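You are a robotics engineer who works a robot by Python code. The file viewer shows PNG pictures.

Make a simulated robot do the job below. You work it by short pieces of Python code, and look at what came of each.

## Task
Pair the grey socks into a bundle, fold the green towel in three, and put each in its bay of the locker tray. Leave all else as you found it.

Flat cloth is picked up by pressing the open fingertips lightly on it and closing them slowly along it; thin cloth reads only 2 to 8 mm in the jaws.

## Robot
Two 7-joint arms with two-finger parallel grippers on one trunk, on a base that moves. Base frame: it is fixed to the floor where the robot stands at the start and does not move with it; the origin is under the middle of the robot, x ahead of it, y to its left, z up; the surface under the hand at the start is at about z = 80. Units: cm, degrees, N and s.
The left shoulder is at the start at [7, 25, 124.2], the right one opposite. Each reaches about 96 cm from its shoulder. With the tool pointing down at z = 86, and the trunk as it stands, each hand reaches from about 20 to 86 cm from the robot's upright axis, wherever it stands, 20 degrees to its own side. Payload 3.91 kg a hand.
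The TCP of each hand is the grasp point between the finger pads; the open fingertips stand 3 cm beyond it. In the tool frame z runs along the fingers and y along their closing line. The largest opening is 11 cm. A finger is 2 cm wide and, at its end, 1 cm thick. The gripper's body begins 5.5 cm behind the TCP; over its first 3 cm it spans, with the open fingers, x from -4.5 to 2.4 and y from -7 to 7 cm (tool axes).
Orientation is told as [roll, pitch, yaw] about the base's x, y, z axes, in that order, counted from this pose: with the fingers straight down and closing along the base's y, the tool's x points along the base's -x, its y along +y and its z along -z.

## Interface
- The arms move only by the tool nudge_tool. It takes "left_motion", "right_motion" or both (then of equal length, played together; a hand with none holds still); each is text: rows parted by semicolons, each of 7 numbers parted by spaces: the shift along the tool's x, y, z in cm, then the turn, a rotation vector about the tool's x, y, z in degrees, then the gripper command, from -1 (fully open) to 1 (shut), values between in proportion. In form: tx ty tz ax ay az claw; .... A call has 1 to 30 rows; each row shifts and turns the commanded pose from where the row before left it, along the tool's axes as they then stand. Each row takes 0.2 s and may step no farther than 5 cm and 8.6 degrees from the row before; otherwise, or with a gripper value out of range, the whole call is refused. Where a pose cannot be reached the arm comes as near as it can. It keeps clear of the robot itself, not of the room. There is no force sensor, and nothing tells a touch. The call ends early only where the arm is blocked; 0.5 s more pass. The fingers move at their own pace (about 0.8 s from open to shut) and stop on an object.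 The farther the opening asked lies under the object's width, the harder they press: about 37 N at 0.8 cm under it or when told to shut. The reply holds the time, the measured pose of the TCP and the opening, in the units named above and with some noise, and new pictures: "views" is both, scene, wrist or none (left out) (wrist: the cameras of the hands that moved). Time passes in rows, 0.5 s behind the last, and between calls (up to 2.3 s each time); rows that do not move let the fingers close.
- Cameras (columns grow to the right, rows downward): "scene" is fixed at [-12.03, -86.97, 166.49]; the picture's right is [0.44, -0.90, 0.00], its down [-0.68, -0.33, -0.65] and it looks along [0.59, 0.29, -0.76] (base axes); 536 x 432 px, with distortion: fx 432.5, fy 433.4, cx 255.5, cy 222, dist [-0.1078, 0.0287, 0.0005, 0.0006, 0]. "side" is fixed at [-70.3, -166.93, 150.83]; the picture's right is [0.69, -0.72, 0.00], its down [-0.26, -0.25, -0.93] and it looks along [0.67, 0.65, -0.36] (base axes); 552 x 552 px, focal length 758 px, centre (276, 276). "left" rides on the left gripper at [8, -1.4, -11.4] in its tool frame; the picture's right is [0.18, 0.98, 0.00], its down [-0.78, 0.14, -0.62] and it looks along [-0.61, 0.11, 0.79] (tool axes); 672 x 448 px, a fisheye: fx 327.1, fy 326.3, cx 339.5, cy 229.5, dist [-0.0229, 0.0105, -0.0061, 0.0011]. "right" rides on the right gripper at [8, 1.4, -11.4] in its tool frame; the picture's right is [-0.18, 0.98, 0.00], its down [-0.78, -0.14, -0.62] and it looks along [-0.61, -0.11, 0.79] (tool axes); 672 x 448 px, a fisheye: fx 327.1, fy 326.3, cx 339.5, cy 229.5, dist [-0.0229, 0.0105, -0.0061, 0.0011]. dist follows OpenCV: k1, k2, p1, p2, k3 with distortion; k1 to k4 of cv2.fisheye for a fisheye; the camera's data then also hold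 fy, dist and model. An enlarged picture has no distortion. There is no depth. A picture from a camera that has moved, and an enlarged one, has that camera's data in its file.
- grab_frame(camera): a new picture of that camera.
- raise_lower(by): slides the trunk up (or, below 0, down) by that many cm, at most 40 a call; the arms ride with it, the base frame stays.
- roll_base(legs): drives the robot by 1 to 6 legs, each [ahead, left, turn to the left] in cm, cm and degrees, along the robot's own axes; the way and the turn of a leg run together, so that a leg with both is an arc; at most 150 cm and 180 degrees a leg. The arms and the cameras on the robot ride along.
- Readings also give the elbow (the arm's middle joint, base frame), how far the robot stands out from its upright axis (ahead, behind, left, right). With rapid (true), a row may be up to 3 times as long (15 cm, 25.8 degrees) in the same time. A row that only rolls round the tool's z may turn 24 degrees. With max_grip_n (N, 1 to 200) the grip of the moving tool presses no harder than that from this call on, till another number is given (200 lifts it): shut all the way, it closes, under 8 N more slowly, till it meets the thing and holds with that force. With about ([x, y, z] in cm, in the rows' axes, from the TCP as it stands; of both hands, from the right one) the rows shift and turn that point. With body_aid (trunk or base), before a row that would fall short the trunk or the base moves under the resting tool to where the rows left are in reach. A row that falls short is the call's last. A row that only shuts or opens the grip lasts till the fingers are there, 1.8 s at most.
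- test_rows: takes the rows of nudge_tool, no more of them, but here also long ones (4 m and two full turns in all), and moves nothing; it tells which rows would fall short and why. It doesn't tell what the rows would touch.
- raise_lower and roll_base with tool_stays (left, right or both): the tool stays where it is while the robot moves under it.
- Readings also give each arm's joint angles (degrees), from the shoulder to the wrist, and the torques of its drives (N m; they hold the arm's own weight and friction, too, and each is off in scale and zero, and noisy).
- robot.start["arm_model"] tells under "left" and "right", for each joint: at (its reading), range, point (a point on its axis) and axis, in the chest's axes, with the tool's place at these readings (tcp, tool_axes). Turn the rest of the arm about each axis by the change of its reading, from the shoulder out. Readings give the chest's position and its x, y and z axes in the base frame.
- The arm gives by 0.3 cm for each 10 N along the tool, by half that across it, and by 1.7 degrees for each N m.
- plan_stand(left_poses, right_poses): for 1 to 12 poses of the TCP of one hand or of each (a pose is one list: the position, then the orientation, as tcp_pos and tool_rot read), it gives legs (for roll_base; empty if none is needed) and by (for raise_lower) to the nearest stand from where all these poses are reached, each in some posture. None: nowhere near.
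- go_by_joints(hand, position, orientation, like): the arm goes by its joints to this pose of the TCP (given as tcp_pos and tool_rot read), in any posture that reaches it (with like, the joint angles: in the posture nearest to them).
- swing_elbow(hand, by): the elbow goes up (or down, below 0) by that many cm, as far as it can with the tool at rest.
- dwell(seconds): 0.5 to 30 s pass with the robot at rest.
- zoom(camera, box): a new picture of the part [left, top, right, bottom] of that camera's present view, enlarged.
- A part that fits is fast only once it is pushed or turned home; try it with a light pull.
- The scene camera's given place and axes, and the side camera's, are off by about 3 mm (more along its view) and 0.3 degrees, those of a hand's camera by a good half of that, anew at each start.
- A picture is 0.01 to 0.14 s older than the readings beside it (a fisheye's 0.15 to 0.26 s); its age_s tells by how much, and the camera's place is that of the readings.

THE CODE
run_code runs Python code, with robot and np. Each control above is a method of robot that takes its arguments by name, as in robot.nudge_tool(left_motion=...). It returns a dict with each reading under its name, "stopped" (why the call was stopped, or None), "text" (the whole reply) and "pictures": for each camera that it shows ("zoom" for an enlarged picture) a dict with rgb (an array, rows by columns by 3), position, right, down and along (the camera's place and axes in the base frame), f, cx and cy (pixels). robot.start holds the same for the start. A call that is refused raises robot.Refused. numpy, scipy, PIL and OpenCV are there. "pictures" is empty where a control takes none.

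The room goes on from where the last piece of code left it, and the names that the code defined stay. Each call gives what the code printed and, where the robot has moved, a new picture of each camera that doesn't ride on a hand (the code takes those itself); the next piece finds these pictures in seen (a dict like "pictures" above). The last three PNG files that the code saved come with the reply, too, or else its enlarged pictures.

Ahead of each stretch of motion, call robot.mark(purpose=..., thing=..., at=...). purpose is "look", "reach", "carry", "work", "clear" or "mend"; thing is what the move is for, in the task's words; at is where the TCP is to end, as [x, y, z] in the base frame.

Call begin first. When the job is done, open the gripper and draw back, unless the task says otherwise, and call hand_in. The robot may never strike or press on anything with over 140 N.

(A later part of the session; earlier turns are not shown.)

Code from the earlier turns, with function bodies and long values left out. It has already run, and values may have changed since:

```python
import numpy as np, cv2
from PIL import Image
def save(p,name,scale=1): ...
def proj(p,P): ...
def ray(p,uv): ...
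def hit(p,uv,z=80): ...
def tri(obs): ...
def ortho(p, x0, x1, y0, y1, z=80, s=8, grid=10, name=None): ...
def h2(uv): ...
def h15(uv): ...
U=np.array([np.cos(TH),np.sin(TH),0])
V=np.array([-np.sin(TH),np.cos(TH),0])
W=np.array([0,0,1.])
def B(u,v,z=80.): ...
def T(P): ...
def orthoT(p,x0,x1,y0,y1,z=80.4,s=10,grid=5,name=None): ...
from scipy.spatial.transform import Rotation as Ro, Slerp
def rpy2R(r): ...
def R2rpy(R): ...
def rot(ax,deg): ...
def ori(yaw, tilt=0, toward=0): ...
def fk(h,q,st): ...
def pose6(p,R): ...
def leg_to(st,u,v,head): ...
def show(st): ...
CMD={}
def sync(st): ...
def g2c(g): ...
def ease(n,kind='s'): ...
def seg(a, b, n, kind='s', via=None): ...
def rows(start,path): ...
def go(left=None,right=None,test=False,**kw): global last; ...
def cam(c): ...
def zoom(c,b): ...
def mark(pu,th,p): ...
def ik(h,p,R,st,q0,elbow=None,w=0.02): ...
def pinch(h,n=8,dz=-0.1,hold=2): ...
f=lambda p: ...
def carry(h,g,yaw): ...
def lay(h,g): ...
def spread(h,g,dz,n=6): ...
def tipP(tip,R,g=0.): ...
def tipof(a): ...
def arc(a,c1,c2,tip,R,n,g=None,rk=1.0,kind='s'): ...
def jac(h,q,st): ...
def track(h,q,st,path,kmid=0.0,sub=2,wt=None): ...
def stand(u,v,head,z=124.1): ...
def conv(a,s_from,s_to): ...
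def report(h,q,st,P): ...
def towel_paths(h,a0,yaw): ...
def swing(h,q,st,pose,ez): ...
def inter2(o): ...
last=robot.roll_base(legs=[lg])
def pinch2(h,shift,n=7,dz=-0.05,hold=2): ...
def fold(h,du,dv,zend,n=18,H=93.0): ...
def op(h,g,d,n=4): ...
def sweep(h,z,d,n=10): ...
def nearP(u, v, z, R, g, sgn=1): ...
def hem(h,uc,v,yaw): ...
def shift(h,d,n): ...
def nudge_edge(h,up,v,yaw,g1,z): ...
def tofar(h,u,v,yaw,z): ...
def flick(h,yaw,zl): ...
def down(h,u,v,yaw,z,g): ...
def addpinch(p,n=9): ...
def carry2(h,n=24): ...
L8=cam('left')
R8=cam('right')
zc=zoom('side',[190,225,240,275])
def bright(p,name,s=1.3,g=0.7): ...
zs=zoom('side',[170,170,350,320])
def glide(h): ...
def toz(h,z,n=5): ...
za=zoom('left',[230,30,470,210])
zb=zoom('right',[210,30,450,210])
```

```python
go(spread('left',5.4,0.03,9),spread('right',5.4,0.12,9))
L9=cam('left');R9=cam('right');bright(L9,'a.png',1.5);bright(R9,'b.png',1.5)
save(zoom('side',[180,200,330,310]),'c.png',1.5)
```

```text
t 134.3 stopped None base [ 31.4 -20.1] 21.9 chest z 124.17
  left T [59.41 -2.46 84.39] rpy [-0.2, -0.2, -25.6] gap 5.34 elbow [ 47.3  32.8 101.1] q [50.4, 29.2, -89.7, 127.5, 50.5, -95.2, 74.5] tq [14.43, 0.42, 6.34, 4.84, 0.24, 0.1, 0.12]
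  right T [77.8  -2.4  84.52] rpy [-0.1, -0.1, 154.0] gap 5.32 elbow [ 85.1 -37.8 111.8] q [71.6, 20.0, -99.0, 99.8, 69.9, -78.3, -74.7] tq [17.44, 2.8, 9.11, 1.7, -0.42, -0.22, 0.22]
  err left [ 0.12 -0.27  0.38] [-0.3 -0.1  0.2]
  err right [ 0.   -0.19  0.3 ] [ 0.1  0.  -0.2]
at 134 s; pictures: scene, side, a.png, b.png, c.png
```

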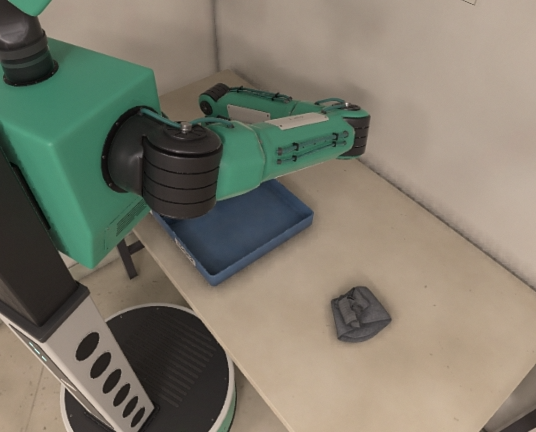

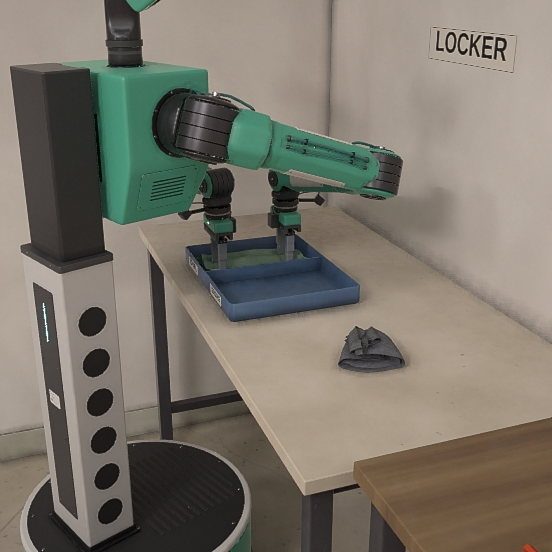

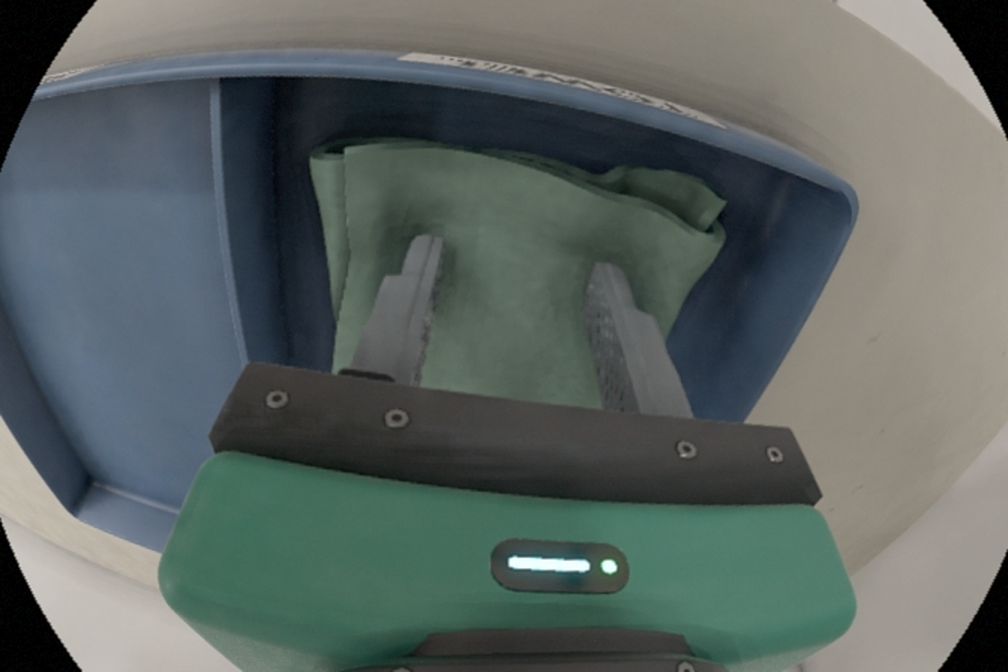

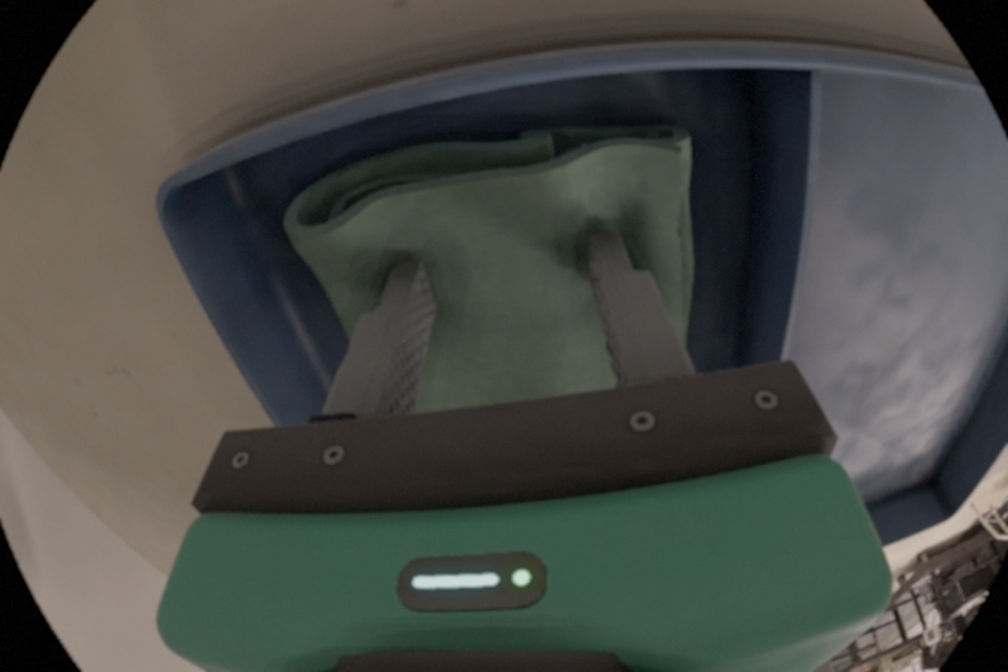

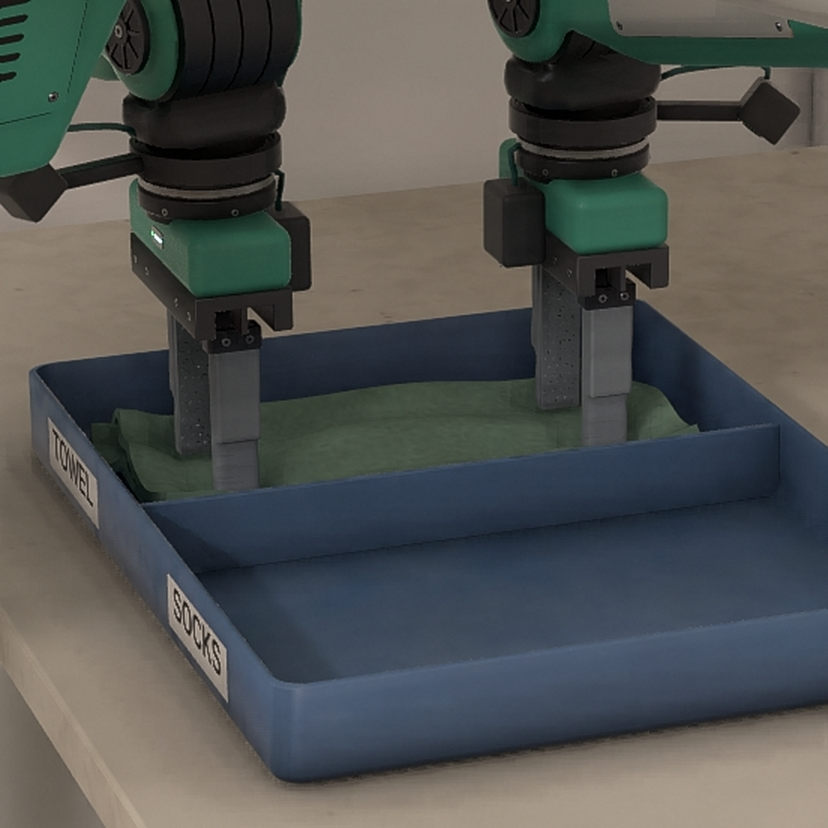

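```python
Zbun=zoom('scene',[315,270,405,360]);bright(Zbun,'a.png',1.6);Zd2=zoom('side',[325,305,420,400]);bright(Zd2,'b.png',1.4)
Image.fromarray(np.hstack([orthoT(Zbun,62,86,-70,-48,z=80.6,s=24,grid=2),orthoT(Zbun,62,86,-70,-48,z=84,s=24,grid=2)])).save('c.png')
```

```text
at 134 s; pictures: a.png, b.png, c.png
```

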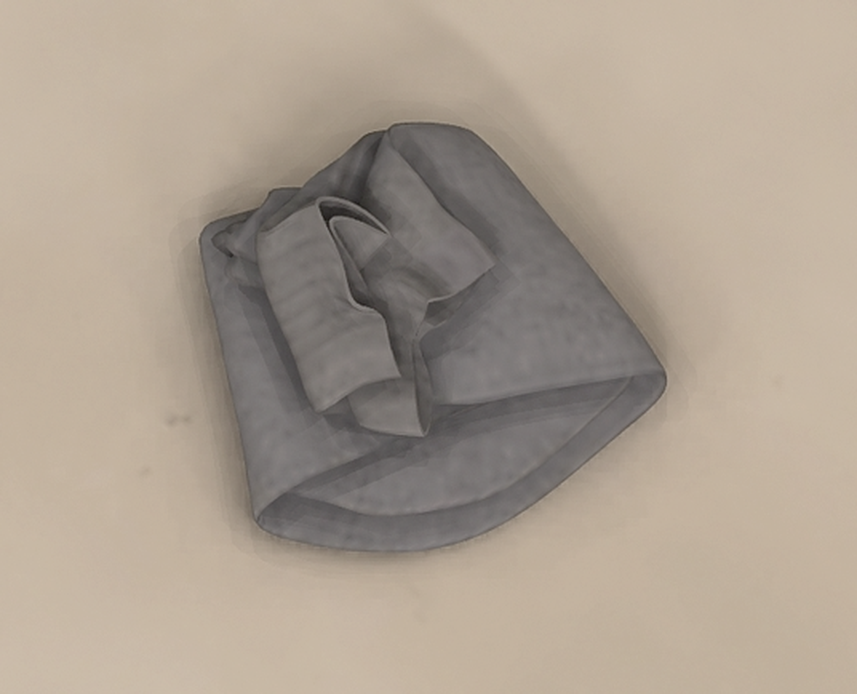

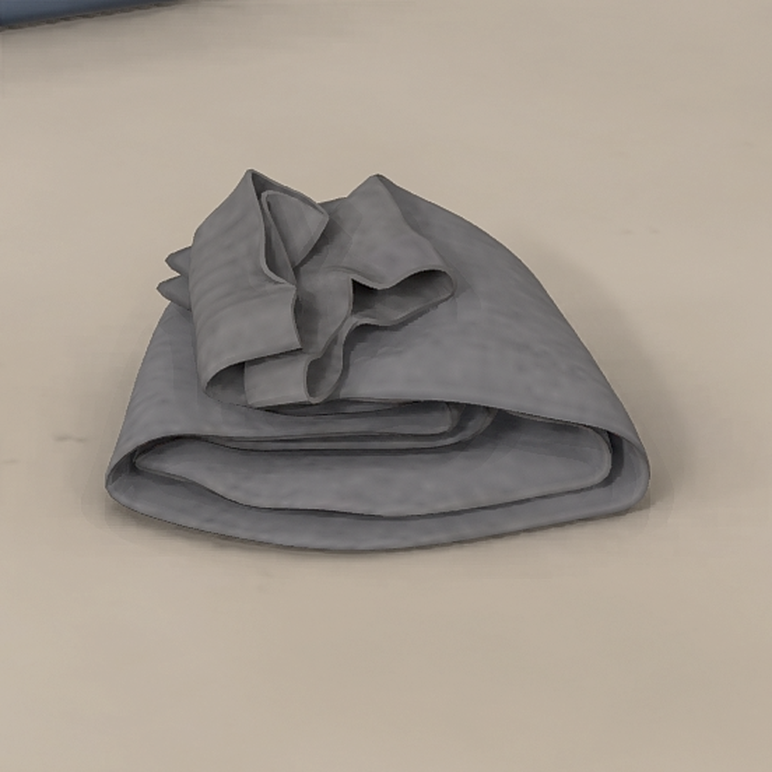

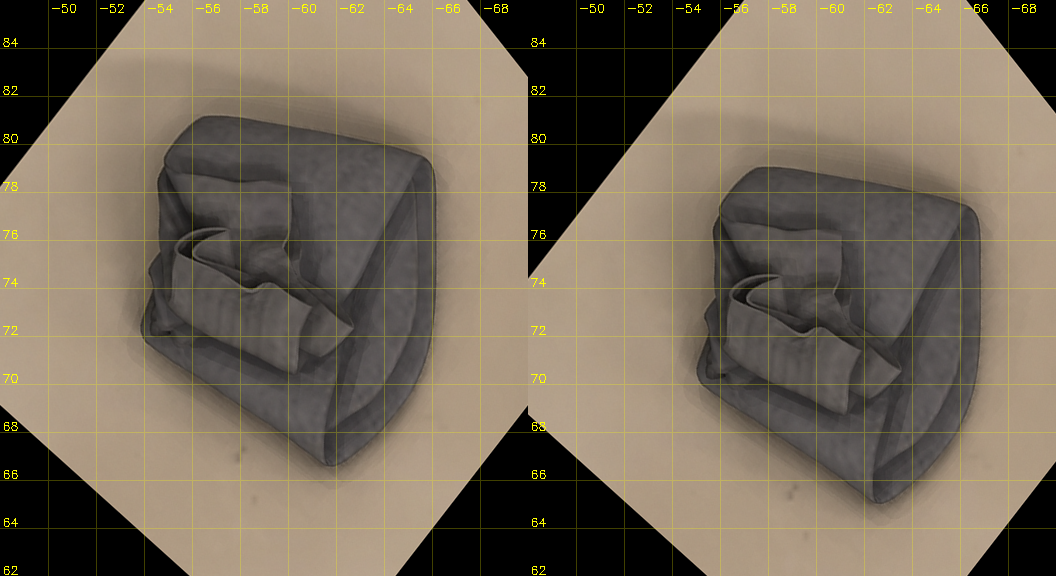

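```python
a=CMD['left'];t=T(tipof(a))
pl=arc(a,B(t[0],t[1],90),B(t[0],t[1]+1,93),B(60,2,94),a[1],10,g=7.);pl+=[pl[-1]]*14
a=CMD['right'];t=T(tipof(a))
pr=arc(a,B(t[0],t[1],100),B(74.2,-59.5,103),B(73.8,-59.5,88),ori(69),24,g=7.0)
pr=[(p[0],Slerp([0,1],Ro.from_matrix([a[1],ori(69)]))(np.clip((i-1)/21,0,1)).as_matrix(),a[2] if i<2 else p[2]) for i,p in enumerate(pr)]
print([T(tipof(p)).round(1).tolist() for p in pr][::2])
print([x[1].round(0).tolist() for x in track('right',last['right_joint angles'],last,pr)][::3])
print(ik('left',pl[-1][0],pl[-1][1],last,np.array(last['left_joint angles']),elbow=B(48,40,114)))
go(pl,pr,test=True)
mark('reach','grey socks',B(73.8,-59.5,84))
go(pl,pr)
L9=cam('left');R9=cam('right');bright(L9,'a.png',1.5);bright(R9,'b.png',1.5)
save(zoom('side',[180,200,330,310]),'c.png',1.5)
```

```text
[[77.8, -2.3, 82.5], [77.7, -3.4, 85.6], [77.6, -6.1, 89.0], [77.2, -11.1, 92.3], [76.8, -18.0, 94.9], [76.2, -26.4, 96.8], [75.7, -35.3, 97.5], [75.1, -43.7, 97.2], [74.6, -50.6, 95.9], [74.2, -55.6, 93.8], [74.0, -58.4, 91.4], [73.8, -59.4, 89.0]]
[[85.0, -38.0, 112.0], [86.0, -40.0, 114.0], [86.0, -47.0, 117.0], [82.0, -59.0, 119.0], [71.0, -72.0, 122.0], [57.0, -79.0, 126.0], [49.0, -80.0, 128.0], [48.0, -80.0, 128.0]]
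(array([ 72.00552897,  34.52557412, -88.3876754 , 135.46802502,
        73.4589765 , -94.56575774,  78.28992199]), np.float64(0.0017488068993825518), array([ 50.49424452,  37.73937826, 113.62916321]))
every row is in reach
t 140.6 stopped None base [ 31.4 -20.1] 21.9 chest z 124.18
  left T [60.09  1.97 97.11] rpy [-0.2, 0.1, -25.7] gap 7.02 elbow [ 49.3  37.1 110.8] q [66.1, 34.7, -82.0, 136.1, 72.1, -99.6, 76.8] tq [17.71, 1.09, 7.63, 3.26, 0.07, 0.06, 0.14]
  right T [ 73.8  -59.47  91.35] rpy [0.2, 0.0, 42.8] gap 7.0 elbow [ 48.4 -80.2 127.7] q [73.0, 113.6, -104.9, 131.6, 73.9, -62.9, -26.0] tq [-2.95, 7.93, 8.44, 1.0, -0.37, -0.22, 0.24]
  err left [ 0.09 -0.03  0.11] [-0.1  0.2  0.1]
  err right [-0.    0.03  0.35] [ 0.1  0.1 -0.2]
at 141 s; pictures: scene, side, a.png, b.png, c.png
```

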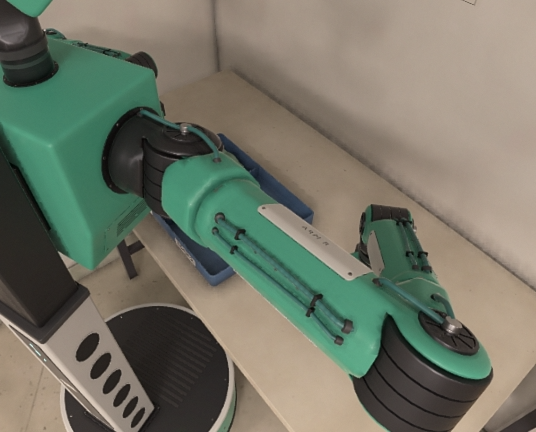

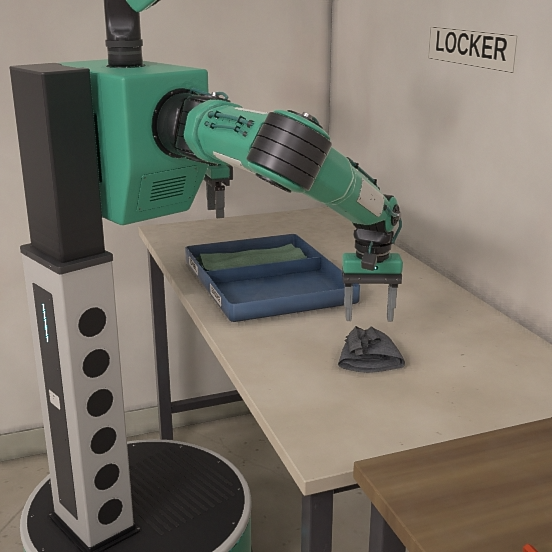

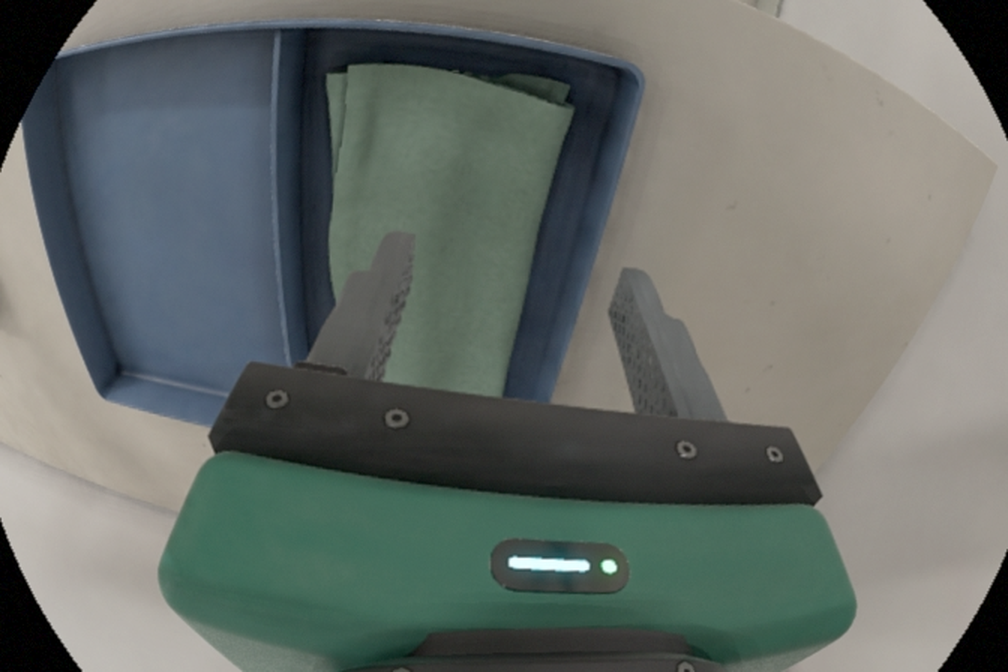

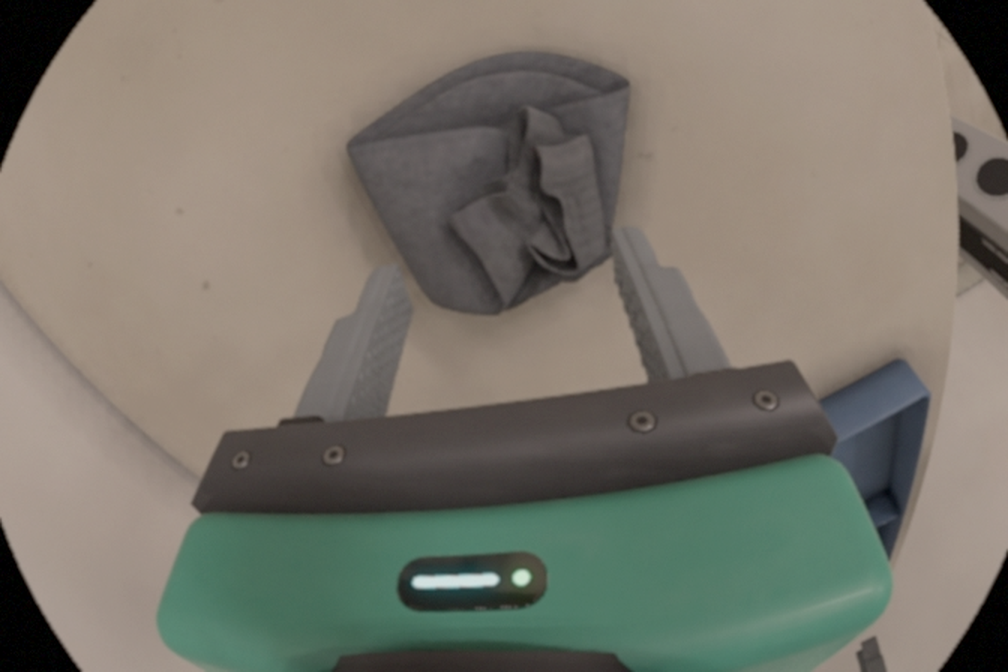

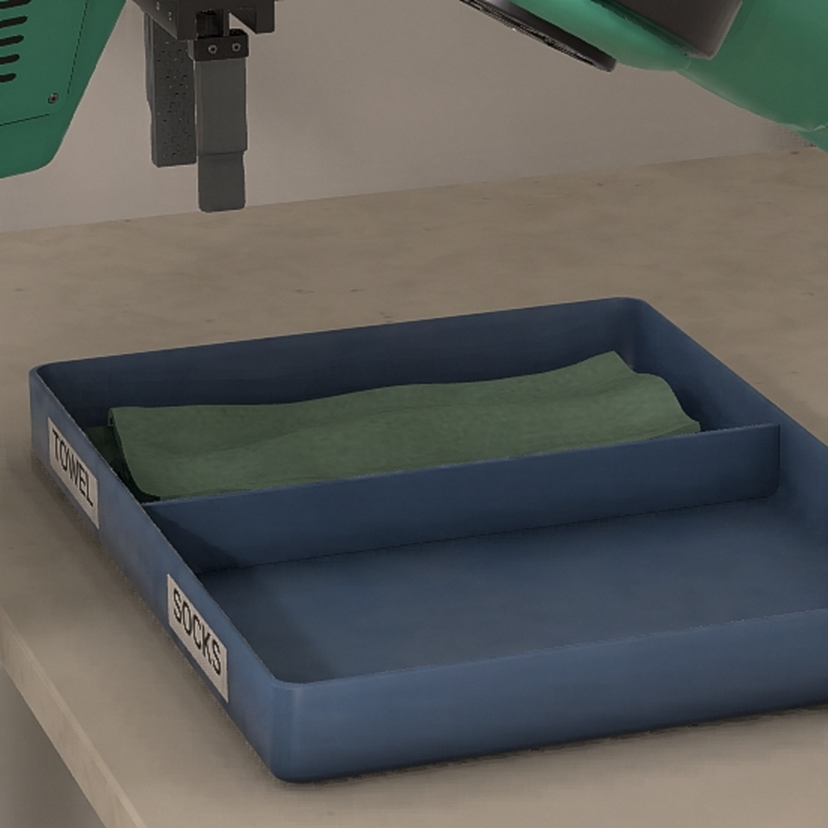

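```python
zr=zoom('right',[200,10,450,230]);bright(zr,'a.png',1.4)
a=orthoT(zr,62,86,-70,-48,z=81,s=24,grid=2);b=orthoT(zr,62,86,-70,-48,z=83.5,s=24,grid=2)
Image.fromarray((255*(np.hstack([a,b])/255.)**.7).astype(np.uint8)).save('c.png')
def hs(uv,s): return (np.array(uv,float)+.5)/s-.5
for n,o in{'hem corner':[(Zbun,hs((317,411),1.6)),(Zd2,hs((203,388),1.4)),(R9,h15((591,138)))],'hem top':[(Zbun,hs((322,200),1.6)),(Zd2,hs((250,171),1.4))],'ruffle':[(Zbun,hs((495,264),1.6)),(Zd2,hs((456,285),1.4)),(R9,h15((451,217)))],'ruffle top':[(Zbun,hs((388,130),1.6)),(Zd2,hs((378,175),1.4)),(R9,h15((505,306)))]}.items():
    X,r=tri(o);print(n,T(X).round(1),np.array(r).tolist())
```

```text
hem corner [ 69.3 -60.8  82.9] [[-2.0, -0.8], [-3.8, -2.0], [-3.4, -1.2]]
hem top [ 72.2 -57.3  86.6] [[-1.2, 0.6], [1.6, -0.9]]
ruffle [ 75.7 -61.2  84.7] [[-1.6, 0.6], [-5.6, -0.2], [-4.3, 0.8]]
ruffle top [ 75.9 -56.7  85.6] [[-0.4, 5.1], [-4.2, -0.3], [-3.0, 3.9]]
at 141 s; pictures: a.png, c.png
```

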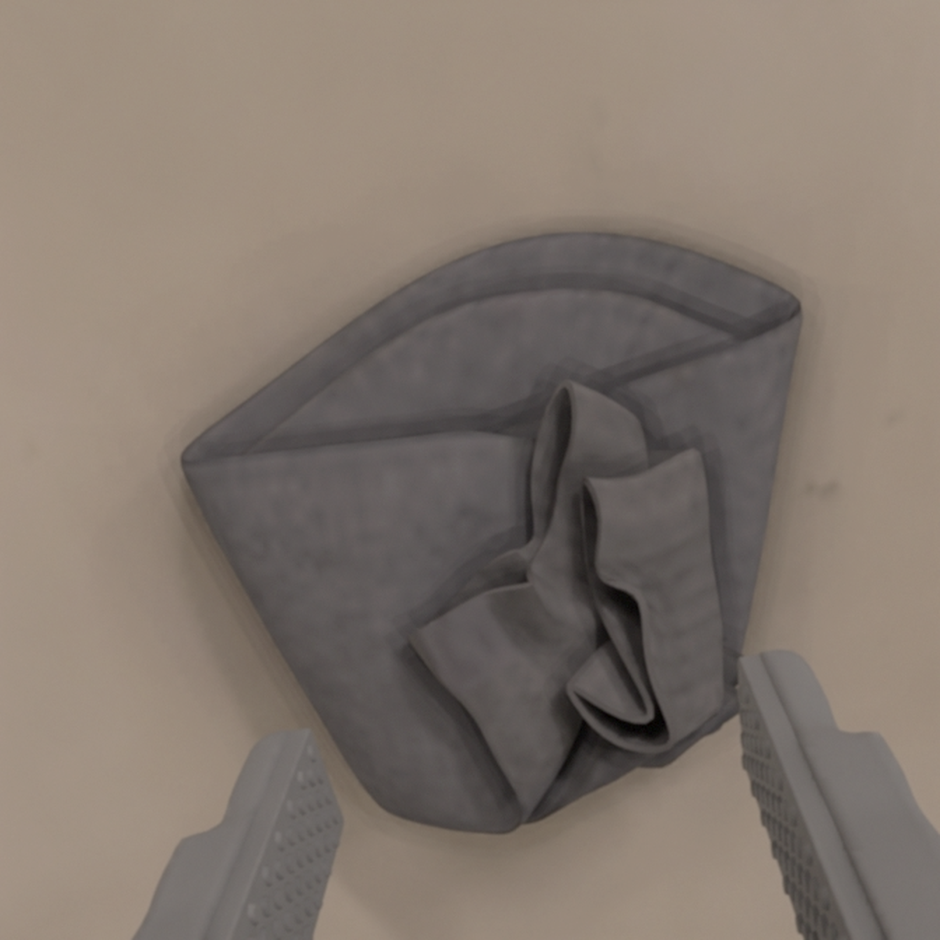

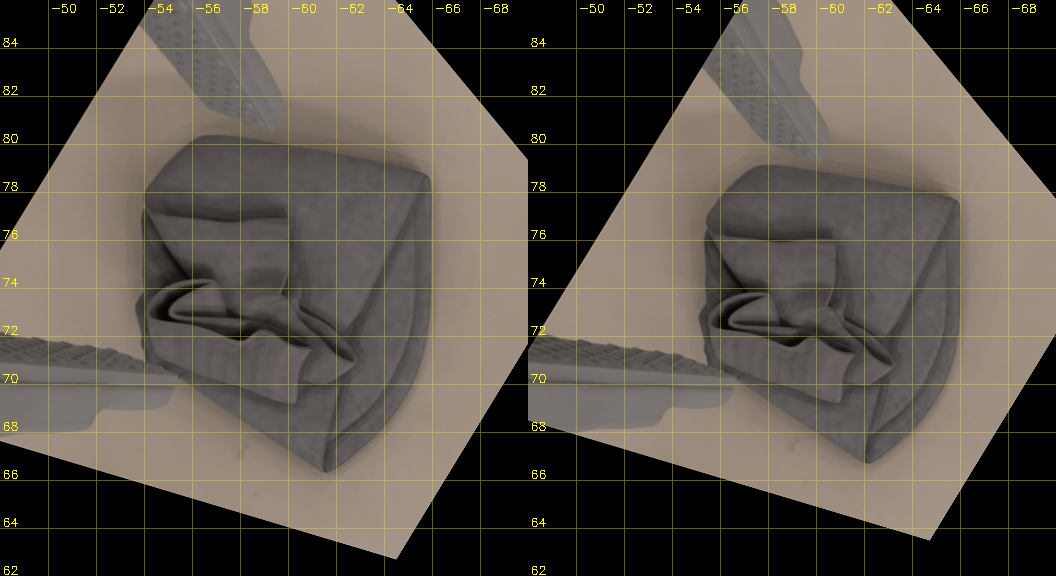

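```python
a=CMD['right'];e=(B(73.8,-59.9,83.25),ori(69),8.0)
pr=seg(a,(e[0]+W*4,e[1],8.0),3,'l');pr+=seg(pr[-1],e,5,'o')
go(right=pr)
bright(cam('right'),'a.png',1.5)
ez=last['right_tcp_pos'][2]-83.25;print(ez)
if 0.4<ez<1.1:
    go(right=seg(e,(e[0],e[1],0.),12,'l')+[(e[0],e[1],0.)]*2,max_grip_n=14)
bright(cam('right'),'b.png',1.5);bright(zoom('side',[325,290,425,390]),'c.png',1.4)
```

```text
t 142.5 stopped None base [ 31.4 -20.1] 21.9 chest z 124.2
  left T [60.07  1.99 97.09] rpy [-0.2, 0.1, -25.7] gap 7.02 elbow [ 49.5  37.1 110.5] q [66.0, 34.6, -82.1, 136.0, 72.0, -99.6, 76.7] tq [18.17, -0.14, 7.59, 2.38, 0.21, 0.0, 0.16]
  right T [ 73.82 -60.    83.88] rpy [-0.5, 0.2, 43.0] gap 7.99 elbow [ 52.7 -80.1 126.2] q [72.4, 106.6, -116.8, 125.5, 64.7, -52.2, -20.4] tq [-2.91, 8.06, 5.55, 0.62, -0.35, -0.06, 0.19]
  err left [ 0.07 -0.01  0.09] [-0.1  0.2  0.1]
  err right [ 0.02 -0.1   0.63] [-0.5 -0.2  0. ]
0.6299999999999955
t 149.3 stopped None base [ 31.4 -20.1] 21.9 chest z 124.19
  left T [60.08  1.99 97.11] rpy [-0.2, 0.1, -25.7] gap 7.02 elbow [ 49.7  37.4 110.7] q [66.1, 34.6, -82.1, 136.0, 72.1, -99.6, 76.8] tq [17.94, 0.96, 7.74, 2.84, 0.16, 0.03, 0.16]
  right T [ 73.84 -59.97  83.89] rpy [-0.4, 0.0, 43.3] gap 2.3 elbow [ 53.2 -80.1 126.4] q [71.5, 106.5, -116.0, 125.4, 65.2, -51.9, -20.8] tq [-3.46, 7.93, 5.16, 0.58, -0.19, -0.19, 0.22]
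  err left [ 0.08 -0.01  0.11] [-0.1  0.2  0.1]
  err right [ 0.04 -0.07  0.64] [-0.3 -0.3  0.3]
at 150 s; pictures: scene, side, a.png, b.png, c.png
```

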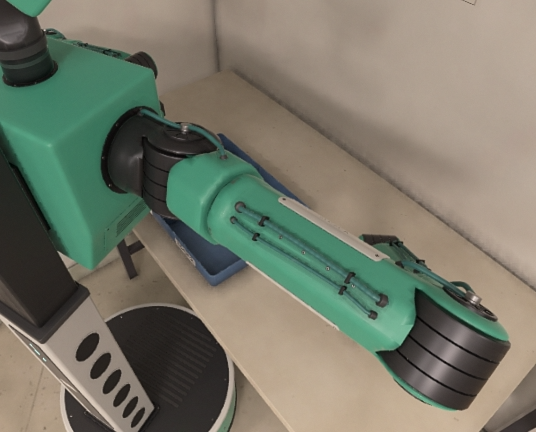

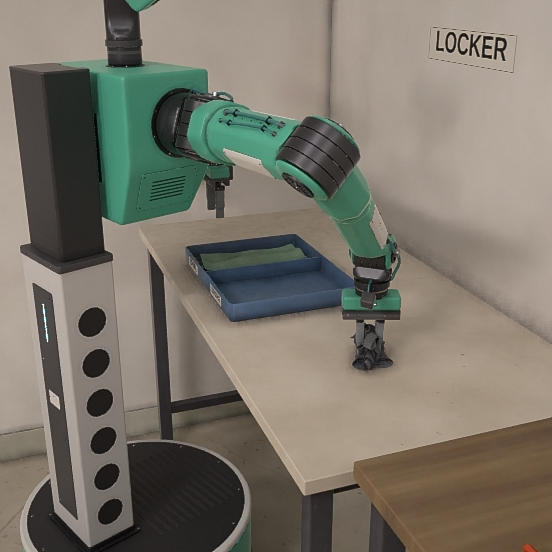

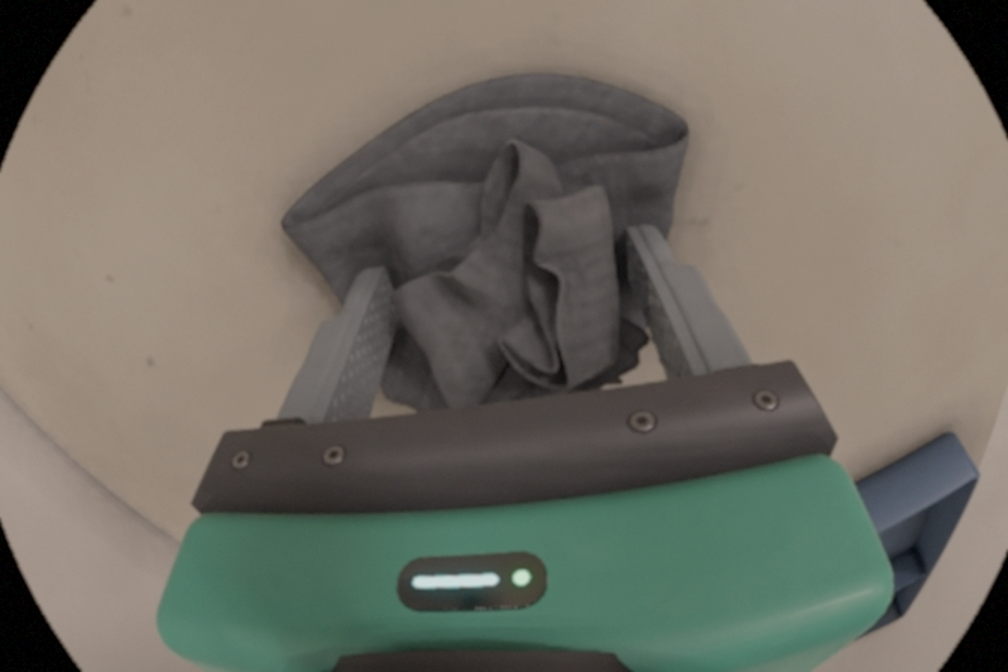

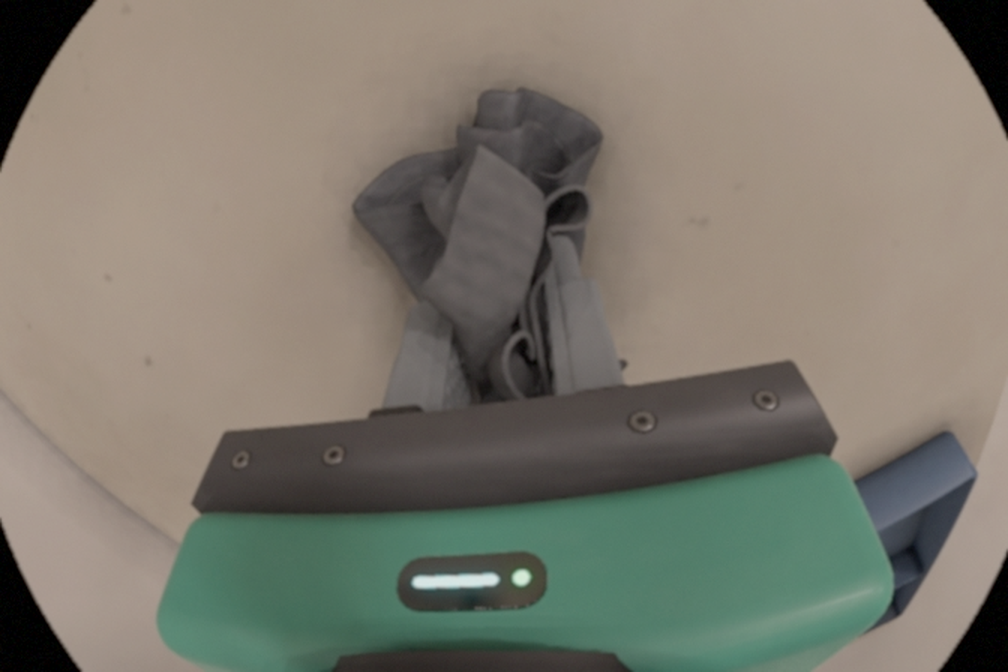

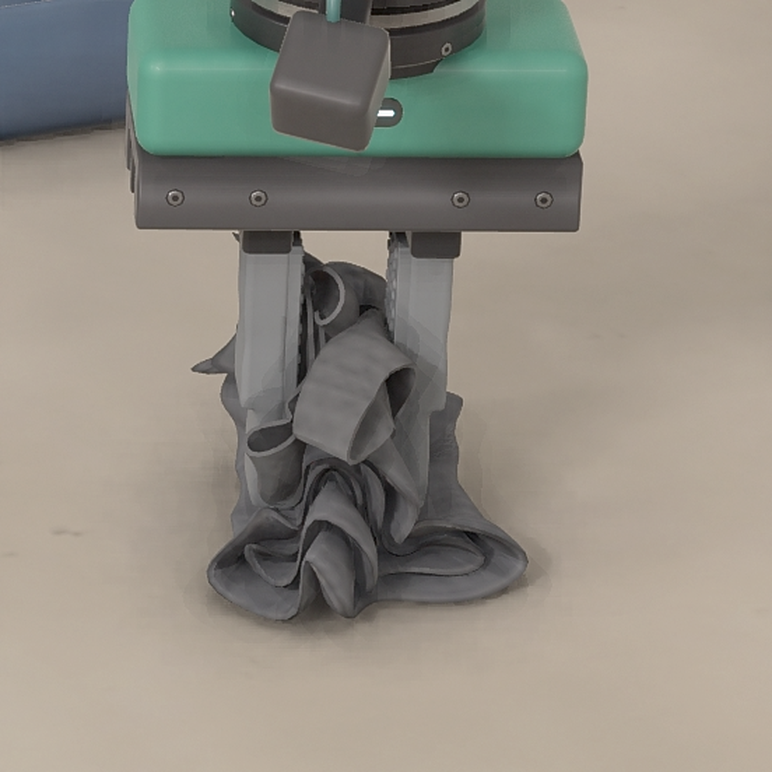

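```python
a=CMD['right'];t=T(tipof(a))
pr=arc(a,B(t[0],t[1],96),B(68.6,-22.5,99),B(68.6,-22.5,84.5),ori(80),22)
print([T(tipof(p)).round(1).tolist() for p in pr][::2])
o=track('right',last['right_joint angles'],last,pr);print([x[1].round(0).tolist() for x in o][::3],o[-1][0].round(0))
go(right=pr,test=True)
mark('carry','grey socks',B(68.6,-22.5,84))
go(right=pr)
bright(cam('right'),'b.png',1.5);bright(zoom('side',[220,230,340,330]),'c.png',1.6)
```

```text
[[73.8, -59.8, 81.4], [73.7, -59.0, 84.3], [73.4, -56.7, 87.5], [72.8, -52.8, 90.3], [72.1, -47.4, 92.5], [71.2, -41.2, 93.7], [70.3, -35.0, 93.7], [69.6, -29.6, 92.6], [69.0, -25.7, 90.6], [68.7, -23.4, 88.1], [68.6, -22.6, 85.6]]
[[53.0, -80.0, 126.0], [51.0, -80.0, 127.0], [52.0, -80.0, 126.0], [60.0, -78.0, 124.0], [72.0, -71.0, 122.0], [80.0, -63.0, 119.0], [82.0, -57.0, 116.0], [82.0, -56.0, 114.0]] [  70.   47. -104.  135.   59.  -80.   35.]
right hand would fall short: row 9, 10, 11, 12, 13, 14, 15 (row 9: joint 4 at its end (1 is at the shoulder); short by 1.1 cm and 0.0 degrees; another posture of the arm reaches the last pose; with body_aid the robot looks for a place from which the rows are in reach)
t 153.2 stopped None base [ 31.4 -20.1] 21.9 chest z 124.09
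  left T [60.06  1.92 97.14] rpy [-0.2, 0.3, -25.9] gap 7.02 elbow [ 49.6  37.2 110.5] q [66.1, 34.6, -82.0, 136.2, 72.2, -99.7, 76.9] tq [18.22, 1.63, 7.31, 2.77, 0.05, 0.12, 0.08]
  right T [ 72.19 -48.14  95.4 ] rpy [0.3, 0.3, 47.1] gap 2.12 elbow [ 55.8 -79.6 125.3] q [77.7, 102.5, -101.3, 144.1, 72.4, -74.7, -7.4] tq [0.55, 6.61, 8.04, 1.11, -0.38, -0.15, 0.2]
  err left [ 0.06 -0.08  0.14] [-0.   0.4 -0.1]
  err right [  3.59 -25.64   7.9 ] [-0.   0.4 -6.9]
time_s: 153.2
left_tcp_pos: [54.82, -24.6, 97.14]
left_tool_rot: [-0.2, 0.3, -25.9]
left_finger_gap: 7.02
left_joint angles: [66.1, 34.6, -82.0, 136.2, 72.2, -99.7, 76.9]
left_joint torques: [18.22, 1.63, 7.31, 2.77, 0.05, 0.12, 0.08]
left_elbow: [60.9, 11.7, 110.46]
right_tcp_pos: [43.78, -74.91, 95.4]
right_tool_rot: [0.3, 0.3, 47.1]
right_finger_gap: 2.12
right_joint angles: [77.7, 102.5, -101.3, 144.1, 72.4, -74.7, -7.4]
right_joint torques: [0.55, 6.61, 8.04, 1.11, -0.38, -0.15, 0.2]
right_elbow: [15.24, -95.97, 125.27]
right hand out of reach, approached as far as the arm can: row 9 (row 9: joint 4 at its end (1 is at the shoulder); short by 0.9 cm and 0.0 degrees)
right joints allow a turn about the tool's z of: [180.0, -160.0]
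trunk travel left (down, up): [-67.6, 26.4]
robot x, y, heading: [19.42, -31.78, -4.1]
stands out: [46.4, 29.0, 53.1, 72.2]
chest position: [19.69, -31.79, 124.09]
chest axes: [[0.9975, -0.07, -0.0019], [0.07, 0.9975, 0.0012], [0.0018, -0.0014, 1.0]]
at 153 s; pictures: scene, side, b.png, c.png
```

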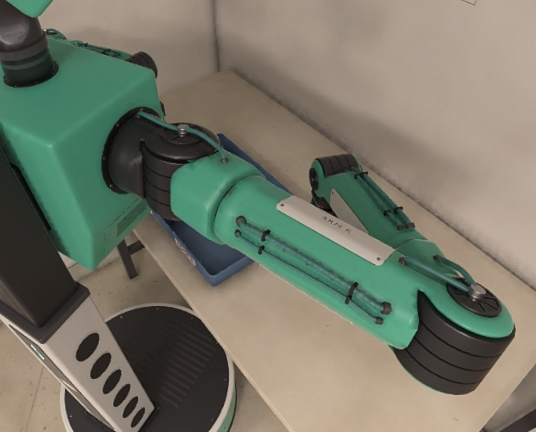

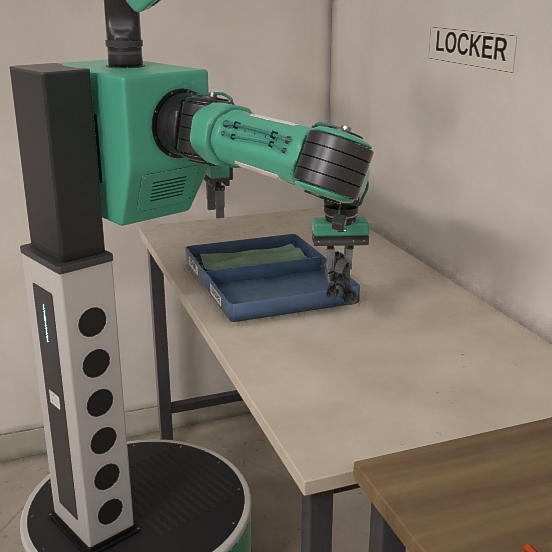

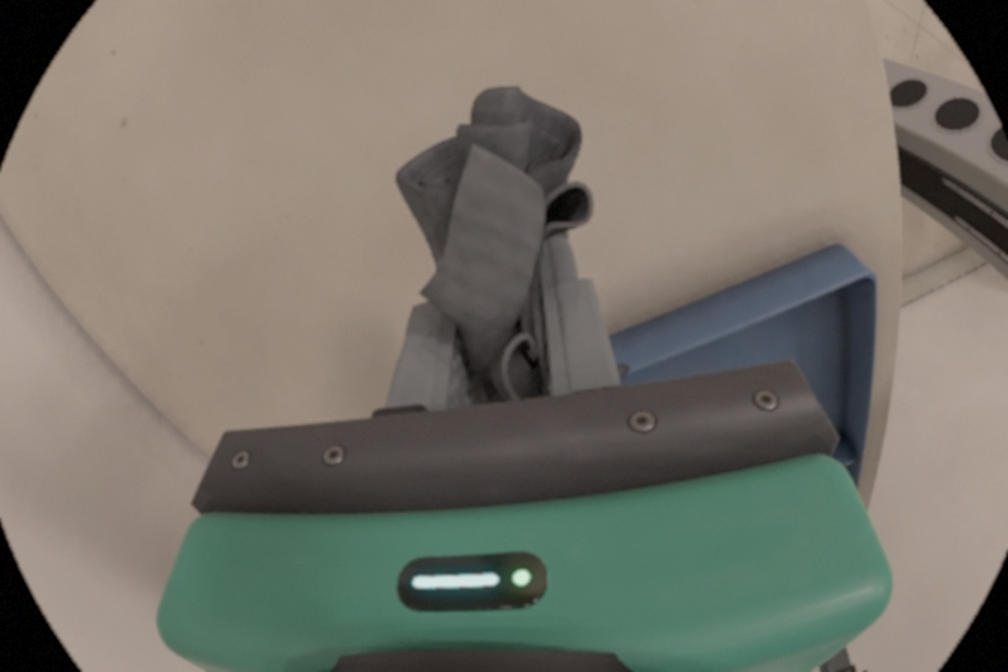

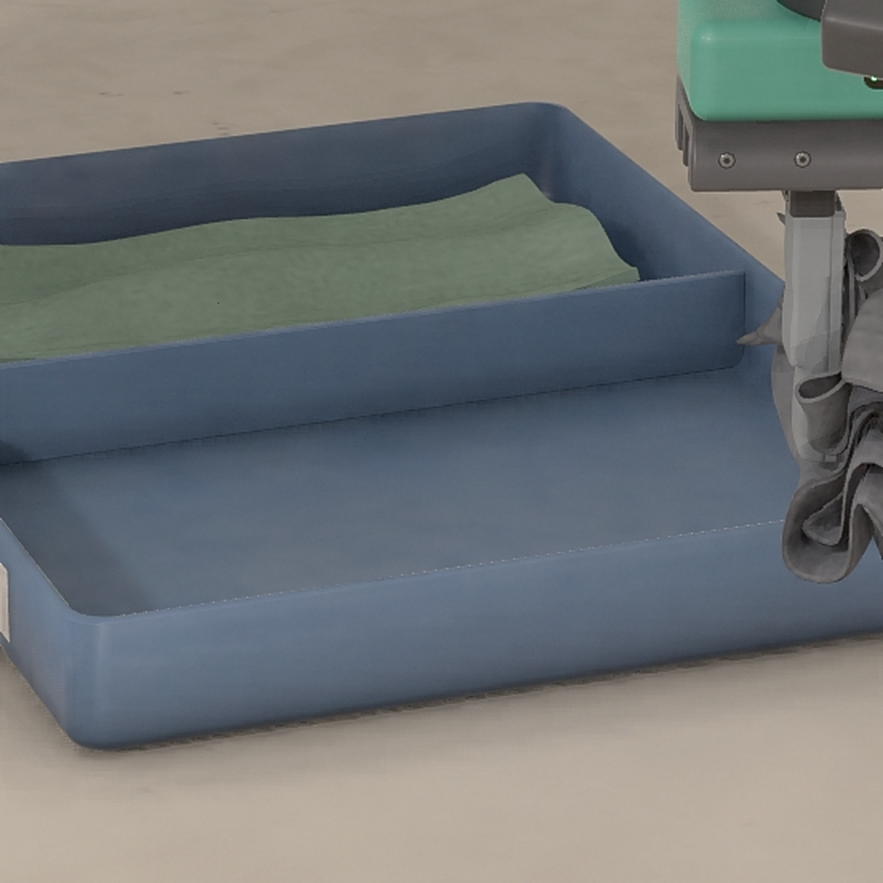

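```python
CMD['right']=[np.array(last['right_tcp_pos']),rpy2R(last['right_tool_rot']),0.]
a=CMD['right'];t=T(tipof(a))
pr=arc(a,B(78,-43,91.5),B(73.5,-22.6,94),B(70,-22.6,84.5),ori(80),15)
print([T(tipof(p)).round(1).tolist() for p in pr])
tx=robot.test_rows(right_motion=rows(CMD['right'],pr))['text'];print(tx)
if 'every row' in tx:
    mark('carry','grey socks',B(70,-22.6,84))
    go(right=pr)
    bright(cam('right'),'b.png',1.5);bright(zoom('side',[220,230,340,330]),'c.png',1.6)
```

```text
[[72.8, -47.5, 92.3], [73.5, -46.4, 92.2], [74.2, -44.9, 92.2], [74.6, -42.9, 92.1], [74.9, -40.5, 92.1], [75.0, -37.8, 92.0], [74.8, -34.9, 91.8], [74.4, -32.0, 91.5], [73.8, -29.4, 90.9], [73.1, -27.0, 90.2], [72.3, -25.2, 89.2], [71.6, -23.9, 88.1], [71.0, -23.1, 86.8], [70.4, -22.7, 85.6], [70.0, -22.6, 84.5]]
every row is in reach
t 156.9 stopped None base [ 31.4 -20.1] 21.9 chest z 124.08
  left T [60.07  2.02 97.1 ] rpy [-0.1, 0.2, -25.8] gap 7.02 elbow [ 49.6  37.2 110.5] q [66.2, 34.6, -81.9, 136.3, 72.3, -99.8, 77.1] tq [17.75, 0.88, 7.31, 2.75, 0.08, 0.04, 0.19]
  right T [ 70.18 -22.62  87.69] rpy [0.1, -0.2, 54.0] gap 2.11 elbow [ 82.3 -56.9 113.9] q [69.9, 47.9, -103.1, 134.8, 60.2, -80.3, 32.9] tq [13.6, 5.62, 8.76, 3.52, -0.32, -0.08, 0.16]
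  err left [0.07 0.02 0.1 ] [-0.   0.2  0. ]
  err right [ 0.18 -0.02  0.19] [ 0.2 -0.   0. ]
at 157 s; pictures: scene, side, b.png, c.png
```

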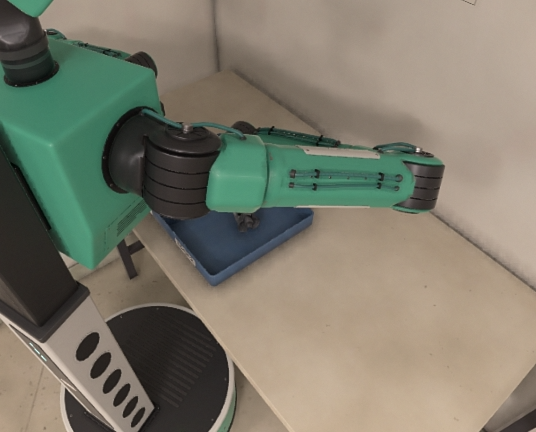

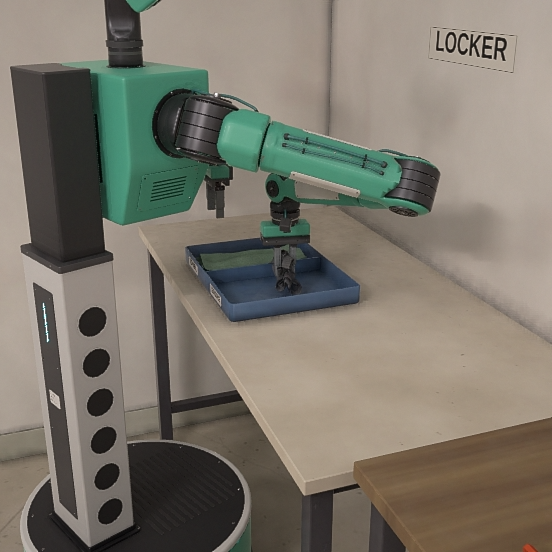

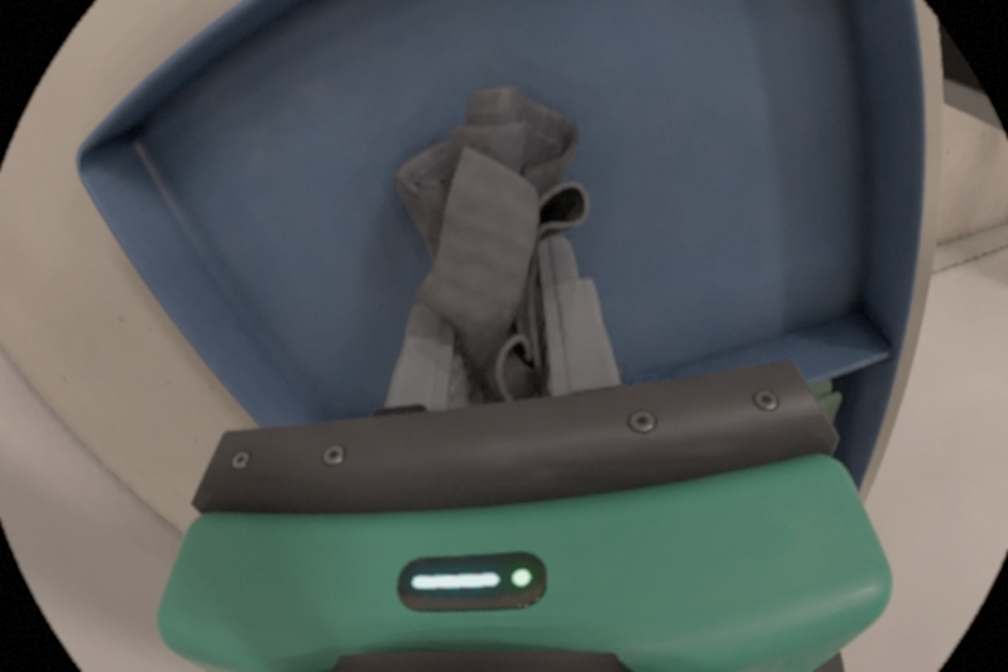

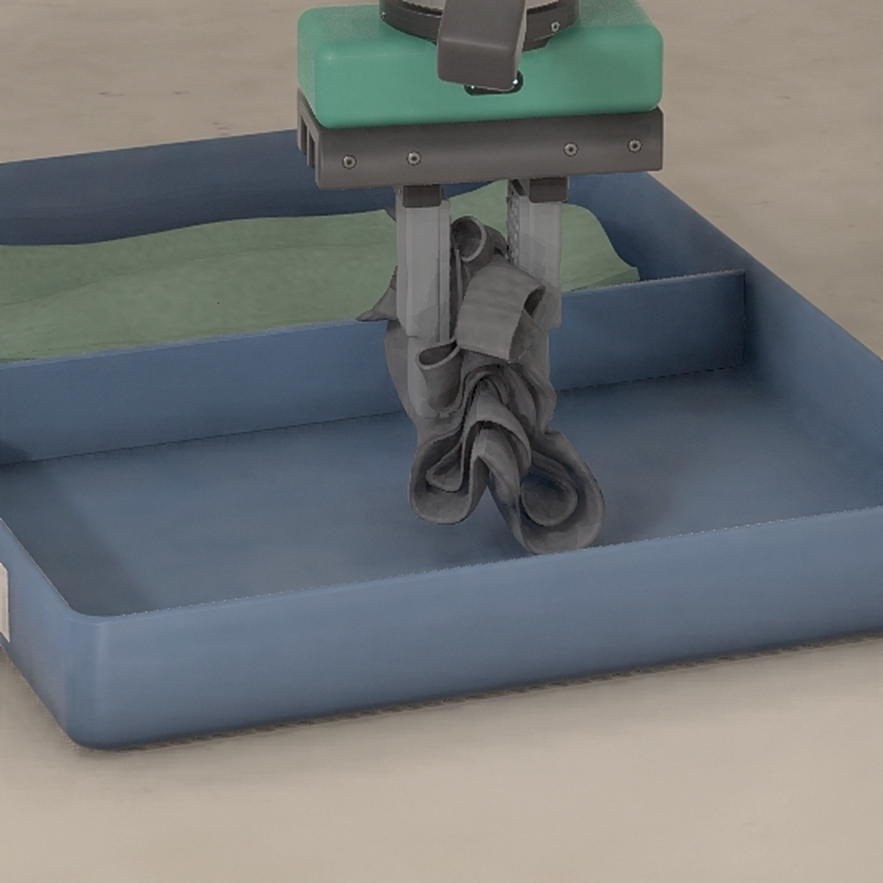

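```python
a=CMD['right'];e=(B(70,-22.0,83.78),a[1],0.)
pr=seg(a,e,8,via=B(69.8,-23.6,85.5))
go(right=pr)
ez=last['right_tcp_pos'][2]-83.78;print(ez)
bright(zoom('side',[220,230,340,330]),'a.png',1.6)
if 0.3<ez<0.9:
    go(right=[(e[0],e[1],2.0)]+seg((e[0],e[1],2.0),(e[0],e[1],8.0),11,'l'),max_grip_n=200)
bright(cam('right'),'b.png',1.5);bright(zoom('side',[220,230,340,330]),'c.png',1.6)
```

```text
t 159.4 stopped None base [ 31.4 -20.1] 21.9 chest z 124.08
  left T [60.01  2.06 97.2 ] rpy [-0.1, 0.2, -25.8] gap 7.02 elbow [ 49.6  37.2 110.5] q [66.0, 34.6, -82.1, 136.2, 72.0, -99.6, 76.9] tq [17.37, 1.32, 7.67, 2.74, 0.15, 0.02, 0.13]
  right T [ 70.01 -22.19  84.26] rpy [-0.3, 0.2, 53.9] gap 2.12 elbow [ 82.2 -56.2 112.3] q [67.0, 45.9, -105.3, 130.9, 56.0, -78.1, 33.1] tq [10.91, 4.57, 6.35, 1.52, -0.61, 0.41, 0.19]
  err left [0.01 0.06 0.2 ] [-0.   0.2  0. ]
  err right [ 0.01 -0.19  0.48] [-0.3 -0.1 -0.1]
0.480000000000004
t 163.1 stopped None base [ 31.4 -20.1] 21.9 chest z 124.06
  left T [60.01  2.1  97.21] rpy [-0.1, 0.2, -25.8] gap 7.02 elbow [ 49.6  37.2 110.5] q [66.1, 34.6, -82.1, 136.2, 72.1, -99.7, 77.0] tq [18.14, 1.09, 7.36, 2.96, 0.18, -0.01, 0.15]
  right T [ 70.06 -22.17  84.24] rpy [-0.5, 0.1, 54.2] gap 7.96 elbow [ 82.2 -55.9 112.1] q [66.8, 45.8, -105.3, 130.9, 55.6, -78.2, 33.0] tq [11.78, 5.66, 6.51, 1.73, -0.44, -0.21, 0.26]
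  err left [0.01 0.1  0.21] [-0.   0.2  0. ]
  err right [ 0.06 -0.17  0.46] [-0.4 -0.3  0.2]
at 163 s; pictures: scene, side, a.png, b.png, c.png
```

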